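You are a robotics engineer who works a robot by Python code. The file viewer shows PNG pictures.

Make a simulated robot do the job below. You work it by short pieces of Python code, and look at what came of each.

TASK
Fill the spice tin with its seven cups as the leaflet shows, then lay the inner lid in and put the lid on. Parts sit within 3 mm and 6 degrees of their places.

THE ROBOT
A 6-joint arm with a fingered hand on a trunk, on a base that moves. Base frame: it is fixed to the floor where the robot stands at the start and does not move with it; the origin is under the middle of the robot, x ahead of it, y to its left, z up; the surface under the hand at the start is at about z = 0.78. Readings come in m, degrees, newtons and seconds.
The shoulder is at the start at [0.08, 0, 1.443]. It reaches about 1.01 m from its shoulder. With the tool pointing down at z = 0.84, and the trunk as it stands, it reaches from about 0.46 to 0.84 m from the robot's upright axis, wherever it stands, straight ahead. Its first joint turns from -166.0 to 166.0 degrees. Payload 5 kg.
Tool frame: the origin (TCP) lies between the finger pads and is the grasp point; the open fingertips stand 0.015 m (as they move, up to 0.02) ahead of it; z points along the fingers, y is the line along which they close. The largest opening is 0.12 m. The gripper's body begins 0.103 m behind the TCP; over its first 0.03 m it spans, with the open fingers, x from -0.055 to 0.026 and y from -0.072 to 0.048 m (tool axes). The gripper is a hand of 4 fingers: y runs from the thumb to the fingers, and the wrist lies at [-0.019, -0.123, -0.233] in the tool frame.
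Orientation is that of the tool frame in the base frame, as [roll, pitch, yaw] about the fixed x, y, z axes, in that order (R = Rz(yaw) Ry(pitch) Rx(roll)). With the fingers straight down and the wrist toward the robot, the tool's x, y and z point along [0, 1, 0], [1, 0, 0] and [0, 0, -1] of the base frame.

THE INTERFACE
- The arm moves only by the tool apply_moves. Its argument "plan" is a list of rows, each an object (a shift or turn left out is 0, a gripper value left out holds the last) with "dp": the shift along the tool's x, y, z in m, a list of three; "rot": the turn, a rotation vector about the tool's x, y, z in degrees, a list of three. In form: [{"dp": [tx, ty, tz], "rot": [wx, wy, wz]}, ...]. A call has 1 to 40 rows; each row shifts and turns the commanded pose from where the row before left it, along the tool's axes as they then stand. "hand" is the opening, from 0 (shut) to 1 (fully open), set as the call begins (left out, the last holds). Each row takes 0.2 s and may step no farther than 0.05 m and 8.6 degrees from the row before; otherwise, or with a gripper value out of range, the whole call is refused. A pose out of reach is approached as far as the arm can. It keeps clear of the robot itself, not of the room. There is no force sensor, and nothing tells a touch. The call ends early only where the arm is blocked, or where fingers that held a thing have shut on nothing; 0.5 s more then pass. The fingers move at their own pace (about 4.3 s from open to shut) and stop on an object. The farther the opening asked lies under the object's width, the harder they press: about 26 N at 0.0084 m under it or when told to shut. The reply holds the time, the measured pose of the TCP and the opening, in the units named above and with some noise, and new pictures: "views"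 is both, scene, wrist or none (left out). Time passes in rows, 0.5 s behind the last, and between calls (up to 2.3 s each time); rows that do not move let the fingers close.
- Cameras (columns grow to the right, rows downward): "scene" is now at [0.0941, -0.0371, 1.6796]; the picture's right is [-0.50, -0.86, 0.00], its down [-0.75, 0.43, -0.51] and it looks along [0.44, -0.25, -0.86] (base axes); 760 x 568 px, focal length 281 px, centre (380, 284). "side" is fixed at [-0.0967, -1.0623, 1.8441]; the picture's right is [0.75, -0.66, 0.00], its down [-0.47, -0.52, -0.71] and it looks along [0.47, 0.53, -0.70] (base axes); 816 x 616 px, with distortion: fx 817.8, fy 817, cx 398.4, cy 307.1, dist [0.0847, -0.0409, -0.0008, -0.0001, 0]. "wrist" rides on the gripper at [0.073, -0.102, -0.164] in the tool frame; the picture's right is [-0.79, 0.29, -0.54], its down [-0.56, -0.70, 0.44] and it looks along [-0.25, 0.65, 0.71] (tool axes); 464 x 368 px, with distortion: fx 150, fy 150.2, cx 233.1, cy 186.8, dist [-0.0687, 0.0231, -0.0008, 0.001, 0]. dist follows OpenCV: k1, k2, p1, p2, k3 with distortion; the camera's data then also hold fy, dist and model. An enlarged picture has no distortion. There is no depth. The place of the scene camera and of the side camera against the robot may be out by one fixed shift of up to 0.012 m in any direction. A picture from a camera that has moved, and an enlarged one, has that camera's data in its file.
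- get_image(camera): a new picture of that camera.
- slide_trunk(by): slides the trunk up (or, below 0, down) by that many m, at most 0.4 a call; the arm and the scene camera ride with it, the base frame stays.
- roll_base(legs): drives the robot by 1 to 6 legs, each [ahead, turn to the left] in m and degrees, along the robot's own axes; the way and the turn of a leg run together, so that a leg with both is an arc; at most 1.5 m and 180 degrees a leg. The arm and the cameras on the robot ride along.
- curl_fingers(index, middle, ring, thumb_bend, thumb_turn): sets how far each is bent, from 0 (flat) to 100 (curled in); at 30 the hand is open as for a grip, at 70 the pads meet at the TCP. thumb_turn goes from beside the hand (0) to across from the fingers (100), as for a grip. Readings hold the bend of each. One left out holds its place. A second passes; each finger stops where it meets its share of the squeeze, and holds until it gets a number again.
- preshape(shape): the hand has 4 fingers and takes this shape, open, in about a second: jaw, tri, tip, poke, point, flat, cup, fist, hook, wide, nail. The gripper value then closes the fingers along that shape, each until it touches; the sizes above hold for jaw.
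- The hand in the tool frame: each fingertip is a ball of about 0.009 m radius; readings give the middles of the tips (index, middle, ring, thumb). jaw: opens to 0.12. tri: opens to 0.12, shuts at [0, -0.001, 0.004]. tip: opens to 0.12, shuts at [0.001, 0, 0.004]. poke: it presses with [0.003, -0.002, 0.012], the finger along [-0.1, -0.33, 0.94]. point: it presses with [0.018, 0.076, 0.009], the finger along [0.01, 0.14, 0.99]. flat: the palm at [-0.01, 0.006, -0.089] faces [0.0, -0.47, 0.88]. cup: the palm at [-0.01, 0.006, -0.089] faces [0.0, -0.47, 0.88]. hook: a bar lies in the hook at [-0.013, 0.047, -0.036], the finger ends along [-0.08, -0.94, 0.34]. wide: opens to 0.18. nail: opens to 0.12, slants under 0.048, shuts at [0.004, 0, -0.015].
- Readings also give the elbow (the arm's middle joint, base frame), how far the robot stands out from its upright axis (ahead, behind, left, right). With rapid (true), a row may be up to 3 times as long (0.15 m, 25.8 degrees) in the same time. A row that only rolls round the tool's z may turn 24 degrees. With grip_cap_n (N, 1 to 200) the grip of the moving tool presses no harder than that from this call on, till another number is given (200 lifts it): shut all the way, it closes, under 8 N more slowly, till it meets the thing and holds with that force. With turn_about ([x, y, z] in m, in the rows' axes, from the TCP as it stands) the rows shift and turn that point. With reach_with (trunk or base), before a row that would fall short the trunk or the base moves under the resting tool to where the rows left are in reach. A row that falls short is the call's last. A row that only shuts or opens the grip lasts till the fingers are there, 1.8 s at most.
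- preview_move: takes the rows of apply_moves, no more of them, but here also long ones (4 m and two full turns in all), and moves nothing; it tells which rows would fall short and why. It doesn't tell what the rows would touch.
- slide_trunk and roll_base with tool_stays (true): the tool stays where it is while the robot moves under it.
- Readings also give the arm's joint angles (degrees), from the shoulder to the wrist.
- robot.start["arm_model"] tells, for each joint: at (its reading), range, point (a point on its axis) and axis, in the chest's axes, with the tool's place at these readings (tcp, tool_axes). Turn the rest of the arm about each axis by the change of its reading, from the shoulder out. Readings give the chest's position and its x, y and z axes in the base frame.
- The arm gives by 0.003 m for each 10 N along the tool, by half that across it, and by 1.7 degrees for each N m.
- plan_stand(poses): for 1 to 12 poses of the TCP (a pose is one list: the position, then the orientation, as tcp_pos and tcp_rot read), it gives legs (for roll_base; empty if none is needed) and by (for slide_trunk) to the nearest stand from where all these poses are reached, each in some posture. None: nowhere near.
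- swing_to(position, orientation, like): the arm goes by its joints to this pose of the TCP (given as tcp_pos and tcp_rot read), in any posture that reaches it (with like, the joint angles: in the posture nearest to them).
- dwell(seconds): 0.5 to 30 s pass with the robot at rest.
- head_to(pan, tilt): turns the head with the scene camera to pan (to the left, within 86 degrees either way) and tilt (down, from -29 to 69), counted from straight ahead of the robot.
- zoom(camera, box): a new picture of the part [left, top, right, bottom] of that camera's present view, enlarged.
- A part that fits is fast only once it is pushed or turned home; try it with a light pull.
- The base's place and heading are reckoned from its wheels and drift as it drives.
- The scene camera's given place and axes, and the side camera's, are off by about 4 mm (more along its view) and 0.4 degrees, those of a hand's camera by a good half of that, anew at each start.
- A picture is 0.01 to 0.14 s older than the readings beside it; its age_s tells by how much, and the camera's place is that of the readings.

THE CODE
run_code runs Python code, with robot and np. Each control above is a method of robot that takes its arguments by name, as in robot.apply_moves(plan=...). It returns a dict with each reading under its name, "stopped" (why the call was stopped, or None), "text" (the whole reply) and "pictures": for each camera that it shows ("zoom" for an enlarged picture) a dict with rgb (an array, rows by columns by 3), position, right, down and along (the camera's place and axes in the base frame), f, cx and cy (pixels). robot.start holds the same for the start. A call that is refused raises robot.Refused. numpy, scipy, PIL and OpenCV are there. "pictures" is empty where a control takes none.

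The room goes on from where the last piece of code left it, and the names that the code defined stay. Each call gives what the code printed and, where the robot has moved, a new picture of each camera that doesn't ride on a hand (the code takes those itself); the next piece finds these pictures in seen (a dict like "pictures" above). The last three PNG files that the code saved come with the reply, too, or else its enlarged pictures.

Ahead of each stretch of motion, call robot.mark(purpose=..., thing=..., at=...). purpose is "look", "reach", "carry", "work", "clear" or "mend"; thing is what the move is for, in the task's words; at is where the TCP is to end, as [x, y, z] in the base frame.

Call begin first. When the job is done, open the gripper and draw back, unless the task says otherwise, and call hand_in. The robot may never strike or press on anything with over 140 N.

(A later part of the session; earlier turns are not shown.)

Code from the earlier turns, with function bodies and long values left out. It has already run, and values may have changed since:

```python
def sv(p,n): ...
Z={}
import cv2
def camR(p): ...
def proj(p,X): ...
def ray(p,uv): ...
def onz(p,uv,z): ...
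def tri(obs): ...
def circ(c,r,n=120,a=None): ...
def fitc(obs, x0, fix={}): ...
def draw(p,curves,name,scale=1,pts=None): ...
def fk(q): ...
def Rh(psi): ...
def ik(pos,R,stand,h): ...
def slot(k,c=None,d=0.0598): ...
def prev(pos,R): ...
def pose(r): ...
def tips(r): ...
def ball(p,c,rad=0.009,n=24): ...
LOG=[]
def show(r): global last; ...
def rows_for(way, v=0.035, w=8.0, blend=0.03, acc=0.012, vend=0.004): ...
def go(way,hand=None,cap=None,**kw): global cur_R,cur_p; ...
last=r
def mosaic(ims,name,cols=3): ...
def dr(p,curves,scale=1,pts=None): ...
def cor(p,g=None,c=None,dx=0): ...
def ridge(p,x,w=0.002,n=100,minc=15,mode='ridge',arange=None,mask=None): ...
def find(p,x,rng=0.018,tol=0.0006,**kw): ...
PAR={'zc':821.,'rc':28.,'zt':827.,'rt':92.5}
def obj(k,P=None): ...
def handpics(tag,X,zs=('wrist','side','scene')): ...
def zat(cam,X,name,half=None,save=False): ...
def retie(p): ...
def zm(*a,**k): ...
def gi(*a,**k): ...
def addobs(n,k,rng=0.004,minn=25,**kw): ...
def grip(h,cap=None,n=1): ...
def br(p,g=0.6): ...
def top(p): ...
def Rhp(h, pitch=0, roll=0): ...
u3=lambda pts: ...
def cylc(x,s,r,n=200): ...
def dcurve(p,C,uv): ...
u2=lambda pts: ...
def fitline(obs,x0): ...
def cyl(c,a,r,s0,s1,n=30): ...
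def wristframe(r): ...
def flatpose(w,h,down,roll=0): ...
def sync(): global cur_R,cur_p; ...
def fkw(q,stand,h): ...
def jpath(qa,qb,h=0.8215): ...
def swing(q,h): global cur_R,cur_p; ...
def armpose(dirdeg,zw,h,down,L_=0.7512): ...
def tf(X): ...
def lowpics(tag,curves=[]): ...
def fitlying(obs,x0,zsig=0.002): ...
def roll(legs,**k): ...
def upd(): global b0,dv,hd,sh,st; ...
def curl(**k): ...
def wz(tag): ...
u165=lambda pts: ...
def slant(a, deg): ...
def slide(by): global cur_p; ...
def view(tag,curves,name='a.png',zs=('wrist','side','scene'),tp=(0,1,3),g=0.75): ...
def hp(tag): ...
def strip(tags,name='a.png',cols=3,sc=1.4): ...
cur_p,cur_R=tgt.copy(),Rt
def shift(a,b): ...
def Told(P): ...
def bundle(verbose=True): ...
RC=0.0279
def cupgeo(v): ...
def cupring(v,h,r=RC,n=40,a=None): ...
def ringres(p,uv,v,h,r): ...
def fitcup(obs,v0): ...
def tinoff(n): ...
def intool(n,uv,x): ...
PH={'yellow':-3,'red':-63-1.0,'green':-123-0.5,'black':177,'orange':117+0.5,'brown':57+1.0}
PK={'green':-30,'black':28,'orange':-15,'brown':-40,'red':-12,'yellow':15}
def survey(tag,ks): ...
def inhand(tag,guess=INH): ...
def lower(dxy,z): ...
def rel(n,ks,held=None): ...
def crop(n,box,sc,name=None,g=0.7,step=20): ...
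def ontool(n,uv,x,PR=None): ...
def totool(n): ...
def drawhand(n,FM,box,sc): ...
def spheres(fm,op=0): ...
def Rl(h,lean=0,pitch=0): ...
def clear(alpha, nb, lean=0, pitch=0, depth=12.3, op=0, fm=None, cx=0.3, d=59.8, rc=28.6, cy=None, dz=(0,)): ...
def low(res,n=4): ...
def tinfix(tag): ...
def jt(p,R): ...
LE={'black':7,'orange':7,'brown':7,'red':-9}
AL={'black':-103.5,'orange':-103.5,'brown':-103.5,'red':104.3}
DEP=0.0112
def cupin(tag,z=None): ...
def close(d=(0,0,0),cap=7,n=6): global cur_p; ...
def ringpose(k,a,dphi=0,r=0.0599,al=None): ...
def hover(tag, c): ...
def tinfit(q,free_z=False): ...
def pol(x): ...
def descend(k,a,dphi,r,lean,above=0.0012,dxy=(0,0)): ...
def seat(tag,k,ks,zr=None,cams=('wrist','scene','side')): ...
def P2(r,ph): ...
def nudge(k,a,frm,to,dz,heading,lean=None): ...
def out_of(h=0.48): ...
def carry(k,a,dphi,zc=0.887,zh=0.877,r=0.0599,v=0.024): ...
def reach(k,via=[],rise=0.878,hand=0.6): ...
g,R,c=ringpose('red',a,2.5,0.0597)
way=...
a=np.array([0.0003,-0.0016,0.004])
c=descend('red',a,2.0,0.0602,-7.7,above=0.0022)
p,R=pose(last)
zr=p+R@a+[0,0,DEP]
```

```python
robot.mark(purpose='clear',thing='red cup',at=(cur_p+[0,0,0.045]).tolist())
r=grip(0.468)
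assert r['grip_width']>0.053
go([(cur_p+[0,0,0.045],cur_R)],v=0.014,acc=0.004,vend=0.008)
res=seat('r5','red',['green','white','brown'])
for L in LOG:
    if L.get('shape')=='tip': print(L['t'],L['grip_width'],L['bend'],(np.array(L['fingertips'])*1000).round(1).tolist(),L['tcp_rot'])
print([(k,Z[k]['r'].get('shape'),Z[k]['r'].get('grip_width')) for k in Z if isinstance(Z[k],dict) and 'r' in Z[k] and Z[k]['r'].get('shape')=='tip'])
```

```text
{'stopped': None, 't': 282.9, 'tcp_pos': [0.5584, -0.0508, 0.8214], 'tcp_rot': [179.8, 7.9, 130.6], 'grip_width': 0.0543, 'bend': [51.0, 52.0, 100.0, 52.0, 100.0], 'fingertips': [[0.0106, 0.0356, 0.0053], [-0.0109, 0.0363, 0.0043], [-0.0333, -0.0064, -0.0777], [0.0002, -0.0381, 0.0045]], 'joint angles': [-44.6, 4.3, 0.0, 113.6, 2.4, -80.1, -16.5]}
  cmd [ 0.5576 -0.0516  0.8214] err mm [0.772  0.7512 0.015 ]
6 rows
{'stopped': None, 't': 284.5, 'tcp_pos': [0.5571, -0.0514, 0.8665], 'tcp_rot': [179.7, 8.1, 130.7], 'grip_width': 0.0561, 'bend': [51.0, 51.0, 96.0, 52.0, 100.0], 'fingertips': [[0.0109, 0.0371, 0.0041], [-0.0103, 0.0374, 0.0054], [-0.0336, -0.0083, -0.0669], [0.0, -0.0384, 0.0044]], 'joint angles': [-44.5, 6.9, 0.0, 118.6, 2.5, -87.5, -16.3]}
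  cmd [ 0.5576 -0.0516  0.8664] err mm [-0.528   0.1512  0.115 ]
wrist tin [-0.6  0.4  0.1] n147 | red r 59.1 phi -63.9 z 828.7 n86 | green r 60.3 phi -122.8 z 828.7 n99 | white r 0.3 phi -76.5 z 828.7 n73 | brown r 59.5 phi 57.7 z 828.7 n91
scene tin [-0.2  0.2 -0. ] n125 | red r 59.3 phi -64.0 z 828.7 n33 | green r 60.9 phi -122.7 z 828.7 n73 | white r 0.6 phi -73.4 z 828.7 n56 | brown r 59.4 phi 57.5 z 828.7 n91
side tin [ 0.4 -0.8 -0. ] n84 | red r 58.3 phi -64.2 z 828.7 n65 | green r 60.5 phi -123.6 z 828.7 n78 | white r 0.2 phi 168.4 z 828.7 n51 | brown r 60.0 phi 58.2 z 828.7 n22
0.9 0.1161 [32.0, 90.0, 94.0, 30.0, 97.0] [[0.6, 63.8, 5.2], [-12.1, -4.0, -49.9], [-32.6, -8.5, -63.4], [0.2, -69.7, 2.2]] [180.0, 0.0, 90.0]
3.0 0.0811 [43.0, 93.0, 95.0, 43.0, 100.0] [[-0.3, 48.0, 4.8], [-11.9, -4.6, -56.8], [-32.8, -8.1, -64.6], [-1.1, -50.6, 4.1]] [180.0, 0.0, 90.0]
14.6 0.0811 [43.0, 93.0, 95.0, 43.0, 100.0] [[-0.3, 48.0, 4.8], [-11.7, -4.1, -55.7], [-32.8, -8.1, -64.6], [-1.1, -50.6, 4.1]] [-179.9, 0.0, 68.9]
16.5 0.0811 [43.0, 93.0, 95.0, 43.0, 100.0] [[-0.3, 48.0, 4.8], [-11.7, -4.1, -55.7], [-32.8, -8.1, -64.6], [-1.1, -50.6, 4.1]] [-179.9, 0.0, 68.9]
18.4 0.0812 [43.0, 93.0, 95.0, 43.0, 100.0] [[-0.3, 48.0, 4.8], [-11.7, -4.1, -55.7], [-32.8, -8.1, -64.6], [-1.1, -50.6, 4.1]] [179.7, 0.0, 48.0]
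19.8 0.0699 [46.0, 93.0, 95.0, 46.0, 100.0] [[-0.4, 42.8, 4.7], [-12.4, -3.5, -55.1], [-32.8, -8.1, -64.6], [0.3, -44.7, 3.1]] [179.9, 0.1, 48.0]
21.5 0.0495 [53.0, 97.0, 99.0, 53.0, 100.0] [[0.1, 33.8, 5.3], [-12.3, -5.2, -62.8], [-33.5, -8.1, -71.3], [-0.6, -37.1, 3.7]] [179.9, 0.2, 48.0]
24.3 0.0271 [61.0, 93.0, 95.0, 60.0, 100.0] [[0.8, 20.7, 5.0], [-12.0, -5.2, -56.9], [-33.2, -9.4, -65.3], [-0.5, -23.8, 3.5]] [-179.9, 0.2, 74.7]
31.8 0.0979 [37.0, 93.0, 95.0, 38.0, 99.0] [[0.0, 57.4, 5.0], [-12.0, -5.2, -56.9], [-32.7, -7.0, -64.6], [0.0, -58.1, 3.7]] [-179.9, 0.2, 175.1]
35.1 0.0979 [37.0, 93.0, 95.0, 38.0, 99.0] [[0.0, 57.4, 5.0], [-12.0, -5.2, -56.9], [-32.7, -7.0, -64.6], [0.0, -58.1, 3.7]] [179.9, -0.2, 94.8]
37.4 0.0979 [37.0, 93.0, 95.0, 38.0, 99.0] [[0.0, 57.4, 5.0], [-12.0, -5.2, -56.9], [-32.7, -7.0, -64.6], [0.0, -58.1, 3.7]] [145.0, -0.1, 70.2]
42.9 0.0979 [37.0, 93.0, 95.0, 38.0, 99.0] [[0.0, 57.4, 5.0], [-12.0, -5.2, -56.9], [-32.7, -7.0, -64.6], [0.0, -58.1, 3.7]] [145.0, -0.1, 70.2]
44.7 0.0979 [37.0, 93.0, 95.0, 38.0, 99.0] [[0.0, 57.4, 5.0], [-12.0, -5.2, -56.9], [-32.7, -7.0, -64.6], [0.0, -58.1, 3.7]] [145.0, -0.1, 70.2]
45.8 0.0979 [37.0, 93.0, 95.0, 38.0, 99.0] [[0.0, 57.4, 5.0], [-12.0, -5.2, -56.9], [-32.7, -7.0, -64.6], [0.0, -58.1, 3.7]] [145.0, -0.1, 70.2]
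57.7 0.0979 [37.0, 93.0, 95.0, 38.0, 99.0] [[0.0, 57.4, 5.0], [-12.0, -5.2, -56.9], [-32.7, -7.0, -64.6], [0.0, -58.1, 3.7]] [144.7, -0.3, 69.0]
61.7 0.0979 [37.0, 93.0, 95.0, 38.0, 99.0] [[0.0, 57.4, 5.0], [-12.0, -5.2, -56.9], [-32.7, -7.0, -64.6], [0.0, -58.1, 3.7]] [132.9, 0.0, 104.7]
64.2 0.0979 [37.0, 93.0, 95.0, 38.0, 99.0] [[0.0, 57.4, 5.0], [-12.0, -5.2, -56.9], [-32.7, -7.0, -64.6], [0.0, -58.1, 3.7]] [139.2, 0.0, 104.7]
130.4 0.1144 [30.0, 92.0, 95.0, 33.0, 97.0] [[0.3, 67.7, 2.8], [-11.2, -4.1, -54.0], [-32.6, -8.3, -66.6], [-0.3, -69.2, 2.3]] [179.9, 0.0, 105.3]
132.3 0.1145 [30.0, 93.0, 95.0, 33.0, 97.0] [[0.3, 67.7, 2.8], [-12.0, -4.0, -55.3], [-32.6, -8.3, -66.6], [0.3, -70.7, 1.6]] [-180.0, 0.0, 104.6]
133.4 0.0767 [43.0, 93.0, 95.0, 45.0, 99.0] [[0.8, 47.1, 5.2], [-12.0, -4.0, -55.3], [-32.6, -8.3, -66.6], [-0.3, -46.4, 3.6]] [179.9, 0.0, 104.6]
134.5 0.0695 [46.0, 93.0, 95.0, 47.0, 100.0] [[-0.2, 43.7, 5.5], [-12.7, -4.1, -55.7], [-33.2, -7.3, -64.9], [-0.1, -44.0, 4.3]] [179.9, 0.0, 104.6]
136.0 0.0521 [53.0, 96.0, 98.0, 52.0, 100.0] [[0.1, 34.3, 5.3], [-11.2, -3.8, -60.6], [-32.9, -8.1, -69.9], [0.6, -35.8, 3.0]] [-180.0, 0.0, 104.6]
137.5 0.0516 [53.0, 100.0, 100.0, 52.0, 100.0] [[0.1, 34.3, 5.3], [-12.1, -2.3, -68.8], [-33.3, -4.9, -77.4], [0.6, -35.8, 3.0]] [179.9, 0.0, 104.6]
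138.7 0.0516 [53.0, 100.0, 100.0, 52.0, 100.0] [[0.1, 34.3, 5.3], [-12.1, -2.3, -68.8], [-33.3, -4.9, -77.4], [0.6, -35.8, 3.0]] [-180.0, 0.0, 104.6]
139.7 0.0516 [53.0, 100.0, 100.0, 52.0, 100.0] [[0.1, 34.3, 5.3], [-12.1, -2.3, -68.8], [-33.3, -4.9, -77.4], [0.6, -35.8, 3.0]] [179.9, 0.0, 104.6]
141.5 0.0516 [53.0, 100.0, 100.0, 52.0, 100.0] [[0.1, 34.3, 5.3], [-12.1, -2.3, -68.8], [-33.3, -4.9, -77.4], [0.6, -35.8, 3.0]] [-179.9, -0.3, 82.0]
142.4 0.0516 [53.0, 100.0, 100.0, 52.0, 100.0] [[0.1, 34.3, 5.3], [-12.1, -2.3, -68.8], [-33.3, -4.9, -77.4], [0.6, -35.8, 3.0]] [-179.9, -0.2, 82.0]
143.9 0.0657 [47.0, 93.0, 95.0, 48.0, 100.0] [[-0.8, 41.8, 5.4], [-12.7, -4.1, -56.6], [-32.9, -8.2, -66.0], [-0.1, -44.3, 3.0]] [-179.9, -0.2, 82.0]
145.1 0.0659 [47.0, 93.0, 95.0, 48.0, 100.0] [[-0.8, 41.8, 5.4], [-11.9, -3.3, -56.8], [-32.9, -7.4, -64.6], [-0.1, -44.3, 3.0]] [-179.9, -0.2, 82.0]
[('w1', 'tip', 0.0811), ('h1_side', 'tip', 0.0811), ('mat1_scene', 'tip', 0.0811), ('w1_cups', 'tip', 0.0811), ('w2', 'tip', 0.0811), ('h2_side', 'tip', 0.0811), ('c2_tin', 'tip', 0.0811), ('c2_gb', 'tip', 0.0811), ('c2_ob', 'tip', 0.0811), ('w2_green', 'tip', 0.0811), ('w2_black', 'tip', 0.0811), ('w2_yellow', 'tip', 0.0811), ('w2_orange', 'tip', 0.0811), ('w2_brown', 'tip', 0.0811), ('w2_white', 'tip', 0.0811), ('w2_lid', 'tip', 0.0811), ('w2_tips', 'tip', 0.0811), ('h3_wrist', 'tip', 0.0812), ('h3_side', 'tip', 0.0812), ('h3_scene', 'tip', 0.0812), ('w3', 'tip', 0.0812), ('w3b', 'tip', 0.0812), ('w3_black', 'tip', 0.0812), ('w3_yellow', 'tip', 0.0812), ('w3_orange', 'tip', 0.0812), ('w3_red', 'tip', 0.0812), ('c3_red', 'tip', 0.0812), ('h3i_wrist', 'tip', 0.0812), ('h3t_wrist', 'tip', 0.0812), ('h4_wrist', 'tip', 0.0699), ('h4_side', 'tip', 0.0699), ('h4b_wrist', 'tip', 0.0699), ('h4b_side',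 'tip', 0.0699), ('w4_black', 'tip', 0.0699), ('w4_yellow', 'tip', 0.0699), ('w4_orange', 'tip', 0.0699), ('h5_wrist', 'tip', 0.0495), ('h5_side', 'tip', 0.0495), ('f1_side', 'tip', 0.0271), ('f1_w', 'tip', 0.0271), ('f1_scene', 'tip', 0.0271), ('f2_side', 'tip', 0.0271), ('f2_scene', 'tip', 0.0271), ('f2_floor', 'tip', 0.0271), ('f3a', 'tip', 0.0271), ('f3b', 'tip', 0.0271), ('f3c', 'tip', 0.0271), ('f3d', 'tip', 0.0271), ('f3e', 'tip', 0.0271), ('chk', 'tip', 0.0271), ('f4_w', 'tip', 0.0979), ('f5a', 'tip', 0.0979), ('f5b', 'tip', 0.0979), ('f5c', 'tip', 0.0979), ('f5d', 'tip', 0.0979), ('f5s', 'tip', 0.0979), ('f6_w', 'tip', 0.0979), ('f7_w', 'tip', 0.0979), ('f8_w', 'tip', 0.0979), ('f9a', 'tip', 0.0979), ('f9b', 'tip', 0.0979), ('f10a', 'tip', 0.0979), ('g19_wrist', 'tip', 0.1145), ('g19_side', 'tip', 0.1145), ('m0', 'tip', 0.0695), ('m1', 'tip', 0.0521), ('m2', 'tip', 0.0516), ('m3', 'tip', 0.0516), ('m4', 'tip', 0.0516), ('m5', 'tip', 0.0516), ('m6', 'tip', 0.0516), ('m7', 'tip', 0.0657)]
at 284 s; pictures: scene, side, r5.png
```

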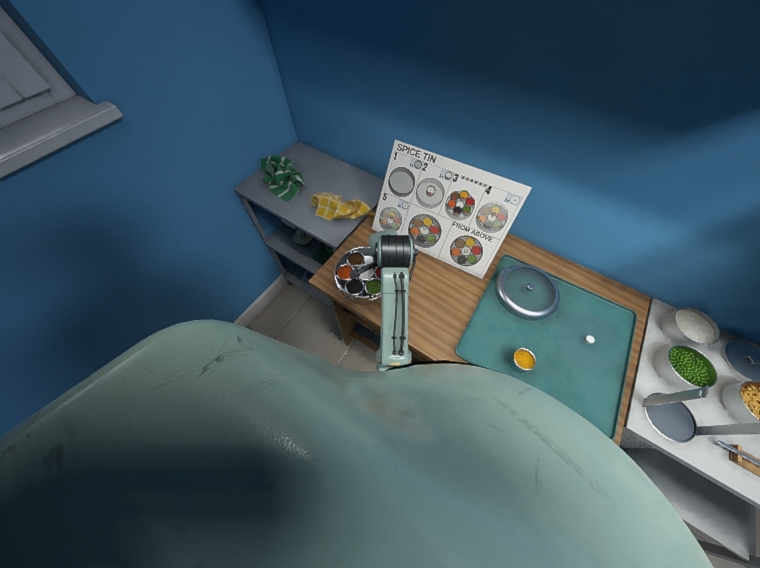

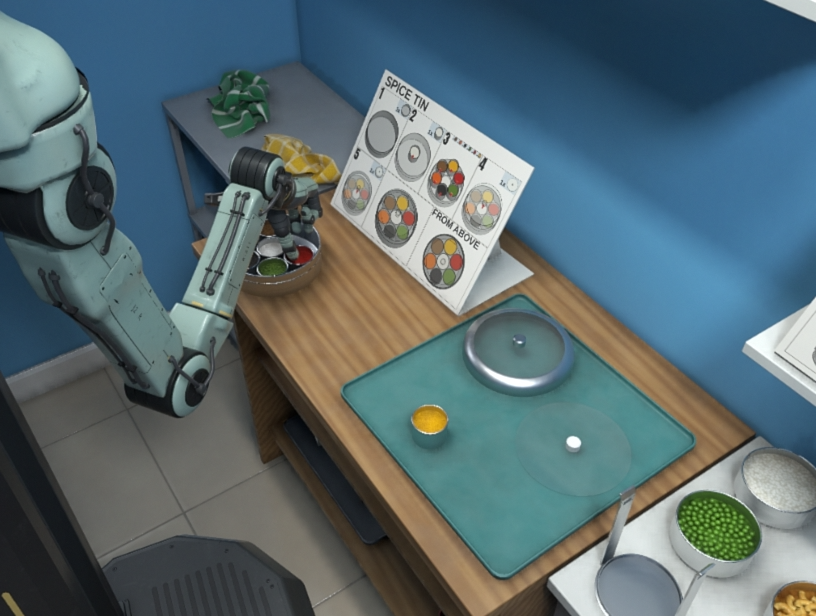

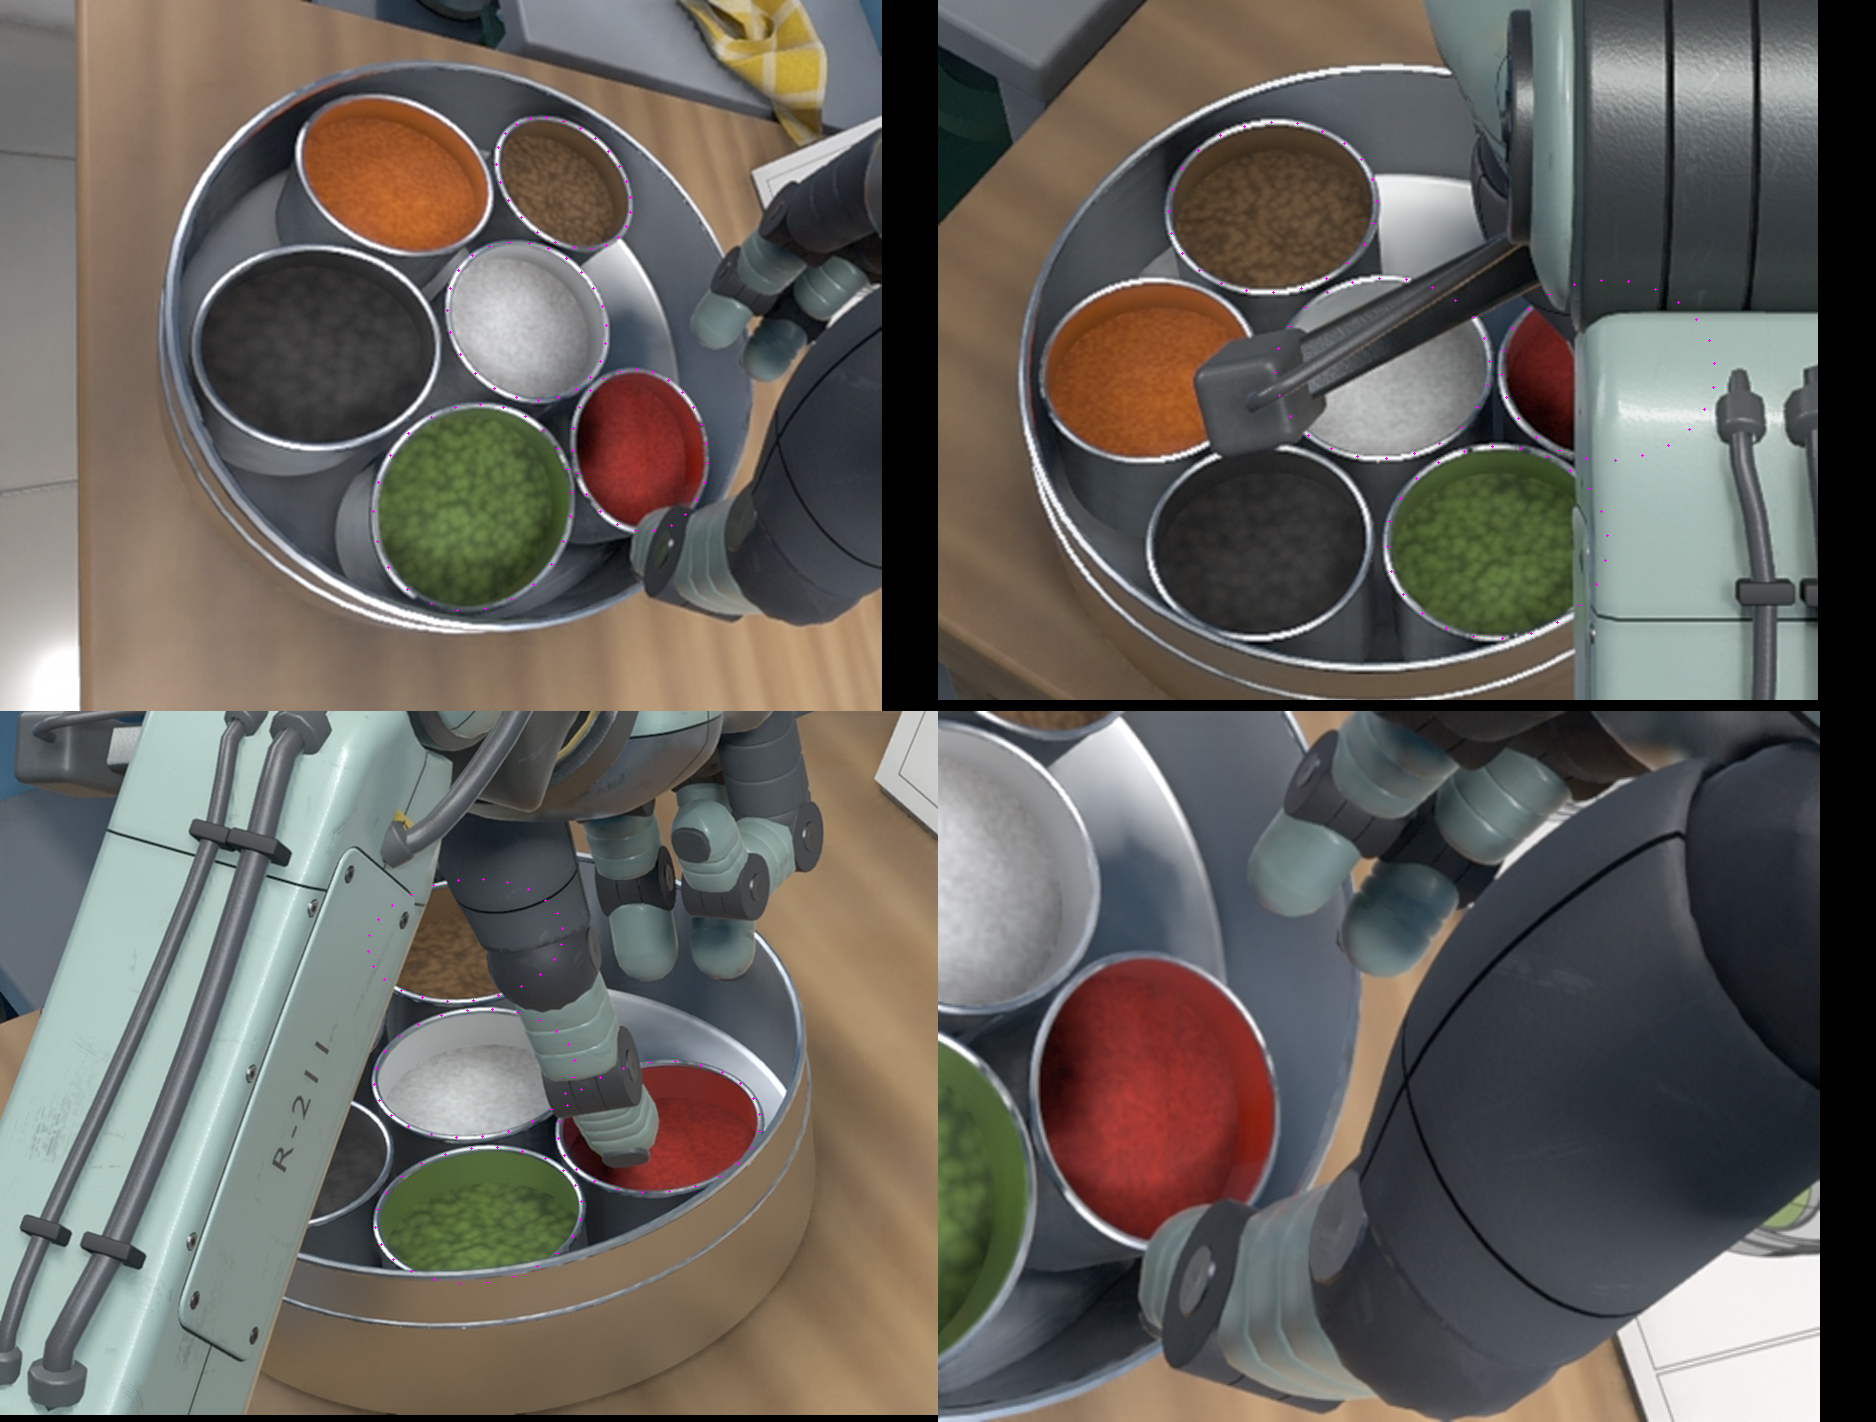

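```python
def tipFM(cx):
    yi=np.sqrt(35.4**2-cx**2); yt=np.sqrt(35.4**2-cx**2)
    return {'index':([(0.1,yi,5.3),(2.2,yi+10,-14),(5,yi+19,-39)],[8.7,9.4,10]),'thumb':([(0.3,-yt,3.7),(0.3,-yt-7,-21.3),(0.3,-yt-12.5,-52)],[10,11.7,12.2])}
for depth in (10,12):
  for cx in (3,5,6,7,8):
    for lean in (0,-4):
        for d in (60,61):
            b=max(np.arange(84,98,0.5),key=lambda al:min(clear(al,[60.8,-60.8],lean,0,depth=depth,op=1,fm=tipFM(cx),cx=cx,cy=0,d=d,dz=(0,4,8,12)).values()))
            print(depth,cx,lean,d,b,low(clear(b,[60.8,-60.8],lean,0,depth=depth,op=0,fm=tipFM(cx),cx=cx,cy=0,d=d,dz=(0,4,8,12))),'| open',low(clear(b,[60.8,-60.8],lean,0,depth=depth,op=3,fm=tipFM(cx),cx=cx,cy=0,d=d),3))
strip(['m1','m2','m3','m4','m5','m6'],'a.png',3)
mosaic([cv2.resize(br(Z[n],0.75),None,fx=1.66,fy=1.66) for n in('h4b_wrist','h5_wrist')]+[br(Z[n],0.75) for n in('h4b_side','h5_side')],'b2.png',2)
```

```text
10 3 0 60 89.5 thumb-nb-60 -3.2, index-nb60 -3.1, thumb-wall 5.8, index-wall 5.8 | open thumb-nb-60 -4.2, index-nb60 -3.8, index-wall 4.5
10 3 0 61 89.5 thumb-nb-60 -2.3, index-nb60 -2.2, thumb-wall 5.0, index-wall 5.1 | open thumb-nb-60 -3.2, index-nb60 -2.8, index-wall 3.7
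10 3 -4 60 89.5 index-nb60 -3.9, thumb-nb-60 -3.9, index-wall 6.9, thumb-wall 7.0 | open thumb-nb-60 -4.8, index-nb60 -4.5, index-wall 5.5
10 3 -4 61 89.5 thumb-nb-60 -3.0, index-nb60 -3.0, index-wall 6.1, thumb-wall 6.2 | open thumb-nb-60 -3.9, index-nb60 -3.6, index-wall 4.7
10 5 0 60 89.5 thumb-nb-60 -1.3, index-nb60 -1.2, thumb-wall 4.3, index-wall 4.4 | open thumb-nb-60 -2.2, index-nb60 -1.8, thumb-wall 3.0
10 5 0 61 89.5 thumb-nb-60 -0.4, index-nb60 -0.3, thumb-wall 3.5, index-wall 3.6 | open thumb-nb-60 -1.3, index-nb60 -0.9, thumb-wall 2.2
10 5 -4 60 89.5 thumb-nb-60 -2.0, index-nb60 -1.9, index-wall 5.4, thumb-wall 5.5 | open thumb-nb-60 -2.9, index-nb60 -2.6, index-wall 4.1
10 5 -4 61 89.5 thumb-nb-60 -1.1, index-nb60 -1.1, index-wall 4.6, thumb-wall 4.7 | open thumb-nb-60 -2.0, index-nb60 -1.6, index-wall 3.3
10 6 0 60 89.5 thumb-nb-60 -0.3, index-nb60 -0.3, thumb-wall 3.5, index-wall 3.7 | open thumb-nb-60 -1.2, index-nb60 -0.9, thumb-wall 2.3
10 6 0 61 89.5 thumb-nb-60 0.6, index-nb60 0.6, thumb-wall 2.7, index-wall 2.9 | open thumb-nb-60 -0.3, index-nb60 0.1, thumb-wall 1.4
10 6 -4 60 89.5 thumb-nb-60 -1.0, index-nb60 -1.0, thumb-wall 4.7, index-wall 4.8 | open thumb-nb-60 -1.9, index-nb60 -1.6, index-wall 3.4
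10 6 -4 61 89.5 thumb-nb-60 -0.1, index-nb60 -0.1, thumb-wall 3.9, index-wall 3.9 | open thumb-nb-60 -1.0, index-nb60 -0.6, index-wall 2.6
10 7 0 60 89.5 thumb-nb-60 0.7, index-nb60 0.7, thumb-wall 2.8, index-wall 3.0 | open thumb-nb-60 -0.2, index-nb60 0.1, thumb-wall 1.5
10 7 0 61 89.5 thumb-nb-60 1.6, index-nb60 1.6, thumb-wall 1.9, index-wall 2.2 | open thumb-wall 0.7, thumb-nb-60 0.7, index-wall 0.9
10 7 -4 60 89.5 index-nb60 -0.0, thumb-nb-60 -0.0, thumb-wall 4.0, index-wall 4.1 | open thumb-nb-60 -0.9, index-nb60 -0.6, thumb-wall 2.7
10 7 -4 61 89.5 thumb-nb-60 0.9, index-nb60 0.9, thumb-wall 3.2, index-wall 3.3 | open thumb-nb-60 0.0, index-nb60 0.3, thumb-wall 1.9
10 8 0 60 89.5 thumb-nb-60 1.7, index-nb60 1.7, thumb-wall 2.0, index-wall 2.3 | open thumb-nb-60 0.8, thumb-wall 0.8, index-wall 1.0
10 8 0 61 89.5 thumb-wall 1.2, index-wall 1.5, thumb-nb-60 2.6, index-nb60 2.6 | open thumb-wall -0.0, index-wall 0.2, thumb-nb-60 1.7
10 8 -4 60 89.5 index-nb60 1.0, thumb-nb-60 1.0, thumb-wall 3.3, index-wall 3.4 | open thumb-nb-60 0.1, index-nb60 0.4, thumb-wall 2.0
10 8 -4 61 89.5 index-nb60 1.9, thumb-nb-60 1.9, thumb-wall 2.4, index-wall 2.6 | open thumb-nb-60 1.0, thumb-wall 1.2, index-wall 1.3
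12 3 0 60 89.5 index-nb60 -3.7, thumb-nb-60 -3.5, thumb-wall 5.4, index-wall 5.5 | open thumb-nb-60 -4.4, index-nb60 -4.2, thumb-wall 4.1
12 3 0 61 89.5 index-nb60 -2.8, thumb-nb-60 -2.6, thumb-wall 4.6, index-wall 4.7 | open thumb-nb-60 -3.5, index-nb60 -3.3, thumb-wall 3.3
12 3 -4 60 89.5 index-nb60 -4.5, thumb-nb-60 -4.4, thumb-wall 6.7, index-wall 6.7 | open thumb-nb-60 -5.3, index-nb60 -5.1, index-wall 5.3
12 3 -4 61 89.5 index-nb60 -3.6, thumb-nb-60 -3.4, thumb-wall 5.9, index-wall 5.9 | open thumb-nb-60 -4.3, index-nb60 -4.2, index-wall 4.5
12 5 0 60 89.5 index-nb60 -1.8, thumb-nb-60 -1.6, thumb-wall 3.8, index-wall 4.1 | open thumb-nb-60 -2.5, index-nb60 -2.3, thumb-wall 2.6
12 5 0 61 89.5 index-nb60 -0.8, thumb-nb-60 -0.7, thumb-wall 3.0, index-wall 3.3 | open thumb-nb-60 -1.6, index-nb60 -1.4, thumb-wall 1.8
12 5 -4 60 89.5 index-nb60 -2.6, thumb-nb-60 -2.4, thumb-wall 5.2, index-wall 5.3 | open thumb-nb-60 -3.3, index-nb60 -3.2, thumb-wall 3.9
12 5 -4 61 89.5 index-nb60 -1.7, thumb-nb-60 -1.5, thumb-wall 4.3, index-wall 4.5 | open thumb-nb-60 -2.4, index-nb60 -2.2, thumb-wall 3.1
12 6 0 60 89.5 index-nb60 -0.8, thumb-nb-60 -0.6, thumb-wall 3.1, index-wall 3.4 | open thumb-nb-60 -1.5, index-nb60 -1.3, thumb-wall 1.9
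12 6 0 61 89.5 index-nb60 0.1, thumb-nb-60 0.3, thumb-wall 2.3, index-wall 2.6 | open thumb-nb-60 -0.6, index-nb60 -0.4, thumb-wall 1.1
12 6 -4 60 89.5 index-nb60 -1.7, thumb-nb-60 -1.5, thumb-wall 4.4, index-wall 4.6 | open thumb-nb-60 -2.3, index-nb60 -2.2, thumb-wall 3.2
12 6 -4 61 89.5 index-nb60 -0.8, thumb-nb-60 -0.5, thumb-wall 3.6, index-wall 3.8 | open thumb-nb-60 -1.4, index-nb60 -1.2, thumb-wall 2.3
12 7 0 60 89.5 index-nb60 0.2, thumb-nb-60 0.3, thumb-wall 2.4, index-wall 2.7 | open thumb-nb-60 -0.5, index-nb60 -0.3, thumb-wall 1.1
12 7 0 61 89.5 index-nb60 1.1, thumb-nb-60 1.3, thumb-wall 1.5, index-wall 1.9 | open thumb-wall 0.3, thumb-nb-60 0.4, index-nb60 0.6
12 7 -4 60 89.5 index-nb60 -0.7, thumb-nb-60 -0.5, thumb-wall 3.7, index-wall 3.9 | open thumb-nb-60 -1.3, index-nb60 -1.2, thumb-wall 2.4
12 7 -4 61 89.5 index-nb60 0.2, thumb-nb-60 0.4, thumb-wall 2.9, index-wall 3.1 | open thumb-nb-60 -0.4, index-nb60 -0.3, thumb-wall 1.6
12 8 0 60 89.5 index-nb60 1.2, thumb-nb-60 1.3, thumb-wall 1.6, index-wall 2.0 | open thumb-wall 0.4, thumb-nb-60 0.5, index-nb60 0.7
12 8 0 61 89.0 index-wall 0.9, thumb-wall 1.1, thumb-nb-60 1.9, index-nb60 2.5 | open index-wall -0.4, thumb-wall -0.1, thumb-nb-60 1.1
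12 8 -4 60 89.5 index-nb60 0.3, thumb-nb-60 0.5, thumb-wall 3.0, index-wall 3.2 | open thumb-nb-60 -0.3, index-nb60 -0.2, thumb-wall 1.7
12 8 -4 61 89.5 index-nb60 1.2, thumb-nb-60 1.4, thumb-wall 2.1, index-wall 2.4 | open thumb-nb-60 0.6, index-nb60 0.7, thumb-wall 0.9
at 284 s; pictures: a.png, b2.png
```

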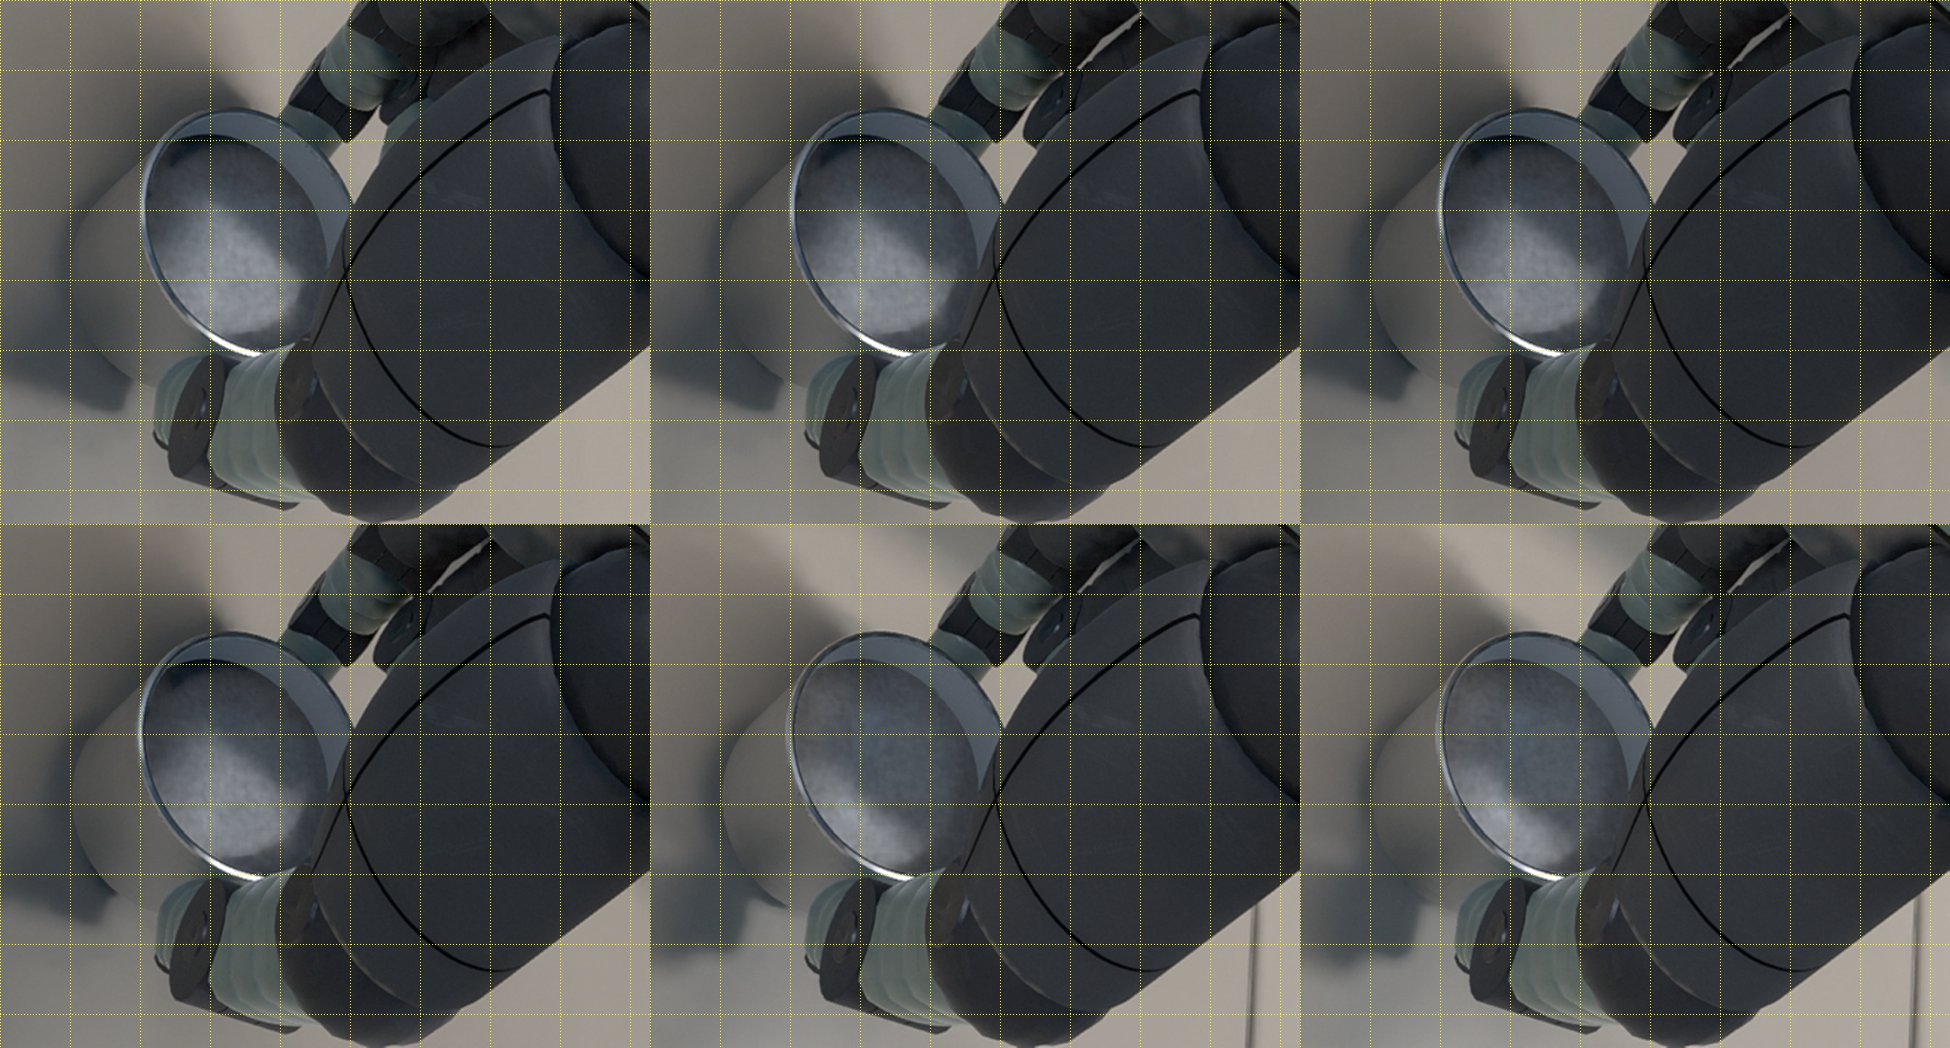

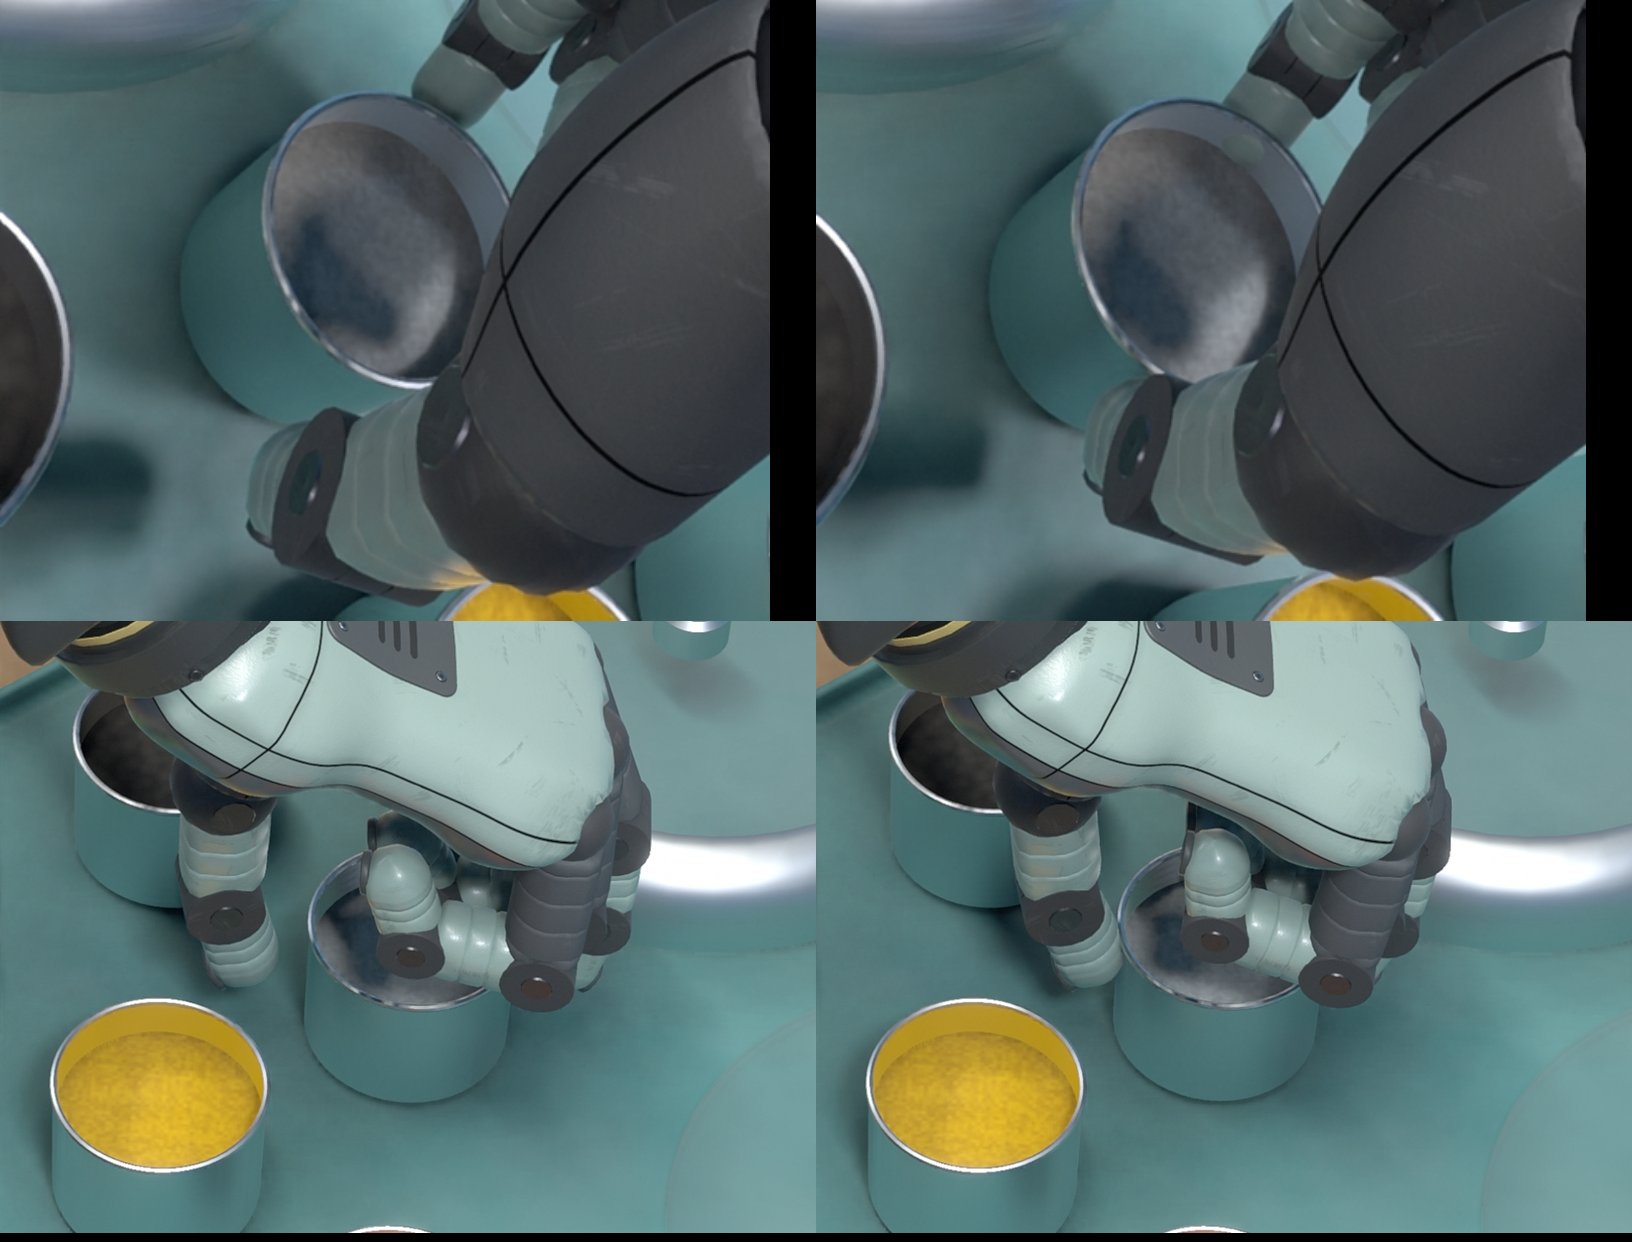

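```python
for cx,lean,d,depth in ((5,4,60.7,11.5),(5,8,60.7,11.5),(6,4,60.7,11.5),(6,6,60.7,11.5),(6.5,3,60.7,11.5)):
    print(cx,lean,d,low(clear(89.5,[60.8,-60.8],lean,0,depth=depth,op=0,fm=tipFM(cx),cx=cx,cy=0,d=d,dz=(0,4,8,12))),'| open',low(clear(89.5,[60.8,-60.8],lean,0,depth=depth,op=3,fm=tipFM(cx),cx=cx,cy=0,d=d,dz=(0,4,8,12)),4))
PAR['yellowx']-=2.2; PAR['yellowy']-=0.3; PH['yellow']=-3.1; LE['yellow']=1.5; AL['yellow']=89.5; PK['yellow']=20
for z in (0.822,0.887): print(jt(np.r_[obj('yellow')[:2],z],Rl(20,1.5)),jt(np.r_[0.597,-0.001,z],Rl(86.4,5)))
AX=np.array([0.0057,-0.0006,0.0038])
g=obj('yellow')[:3]-[0,0,DEP]-Rl(20,1.5)@AX
robot.mark(purpose='reach',thing='yellow cup',at=g.tolist())
show(robot.preshape(shape='tip'))
reach('yellow',hand=0.59)
out=survey('s16',['white','green','black','orange','brown','red'])
x,a=cupin('y0',obj('yellow')[2]); print(obj('yellow'))
q=cor(Z['y0']); x_,uv=find(q,x,rng=0.002,minc=8); print('free z',fitc([(q,uv)],x_,{3:RC})[0]*1000)
strip(['m0','y0'],'a.png',2,2)
```

```text
5 4 60.7 index-nb60 -0.2, thumb-nb-60 -0.1, thumb-wall 2.0, index-wall 2.4 | open thumb-nb-60 -1.0, index-nb60 -0.7, thumb-wall 0.8, index-wall 1.2
5 8 60.7 thumb-wall 0.6, index-nb60 0.6, thumb-nb-60 0.7, index-wall 1.2 | open thumb-wall -0.5, thumb-nb-60 -0.2, index-wall -0.0, index-nb60 0.1
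6 4 60.7 index-nb60 0.8, thumb-nb-60 0.9, thumb-wall 1.3, index-wall 1.7 | open thumb-nb-60 0.0, thumb-wall 0.1, index-nb60 0.3, index-wall 0.5
6 6 60.7 thumb-wall 0.6, index-wall 1.1, index-nb60 1.2, thumb-nb-60 1.3 | open thumb-wall -0.6, index-wall -0.1, thumb-nb-60 0.4, index-nb60 0.7
6.5 3 60.7 index-nb60 1.1, thumb-nb-60 1.2, thumb-wall 1.2, index-wall 1.6 | open thumb-wall 0.0, thumb-nb-60 0.3, index-wall 0.4, index-nb60 0.6
([29.0, 3.0, 0.0, 115.0, 35.0, -100.0, -54.0], np.float64(0.0)) ([-36.0, 25.0, 0.0, 83.0, 36.0, -96.0, -59.0], np.float64(0.0))
([29.0, 7.0, 0.0, 122.0, 37.0, -110.0, -48.0], np.float64(0.0)) ([-36.0, 28.0, 0.0, 90.0, 37.0, -104.0, -53.0], np.float64(0.0))
{'stopped': None, 't': 285.4, 'tcp_pos': [0.557, -0.0513, 0.8662], 'tcp_rot': [179.8, 8.1, 130.7], 'grip_width': 0.1091, 'bend': [30.0, 90.0, 95.0, 34.0, 98.0], 'fingertips': [[0.0007, 0.0691, 0.0035], [-0.011, -0.0023, -0.051], [-0.033, -0.0086, -0.0664], [0.0001, -0.0687, 0.0025]], 'joint angles': [-44.5, 6.9, 0.0, 118.6, 2.4, -87.6, -16.3]}
  cmd [ 0.5576 -0.0516  0.8664] err mm [-0.628   0.2512 -0.185 ]
19 rows
{'stopped': None, 't': 289.7, 'tcp_pos': [0.4827, -0.5094, 0.8237], 'tcp_rot': [179.7, -1.4, 110.1], 'grip_width': 0.0718, 'bend': [46.0, 93.0, 95.0, 46.0, 100.0], 'fingertips': [[0.0003, 0.0449, 0.0048], [-0.011, -0.0053, -0.0557], [-0.0333, -0.0084, -0.0659], [-0.0004, -0.0459, 0.0038]], 'joint angles': [28.4, 4.3, 0.0, 113.7, 34.9, -100.2, -54.3]}
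  cmd [ 0.4802 -0.5099  0.8223] err mm [2.5378 0.5234 1.405 ]
tin seen off [-0.07  0.04] 127
tin seen off [-1.46  0.51] 158
white off slot [ 0.2 -0.4 -0.2] r,phi 0.5 -68.0 rms 0.21 [([0.1, -0.5], 63), ([0.1, -0.5], 73)]
green off slot [-0.  -1.1 -0. ] r,phi 60.8 -122.9 rms 0.16 [([-0.1, -1.1], 79), ([-0.0, -1.1], 94)]
black off slot [ 0.  -0.5 -0.2] r,phi 59.7 177.4 rms 0.12 [([-0.1, -0.6], 90), ([-0.0, -0.5], 96)]
orange off slot [-0.1  0.6 -0.2] r,phi 60.4 117.3 rms 0.17 [([-0.2, 0.4], 100), ([-0.1, 0.5], 100)]
brown off slot [ 0.  -0.5  0.1] r,phi 59.4 57.7 rms 0.16 [([0.1, -0.4], 96), ([0.2, -0.5], 90)]
red off slot [-1.   0.4  0. ] r,phi 59.0 -64.2 rms 0.12 [([-1.0, 0.4], 91), ([-0.9, 0.4], 92)]
y0 rim [ 478.4 -504.6  829.8   27.9] 72 axis point in tool [ 5.8 -2.4  5.2] width 0.0718
[ 0.4776 -0.5047  0.8298  0.0279]
free z [ 478.6657 -504.6107  829.4955   27.9   ]
at 290 s; pictures: scene, side, a.png
```

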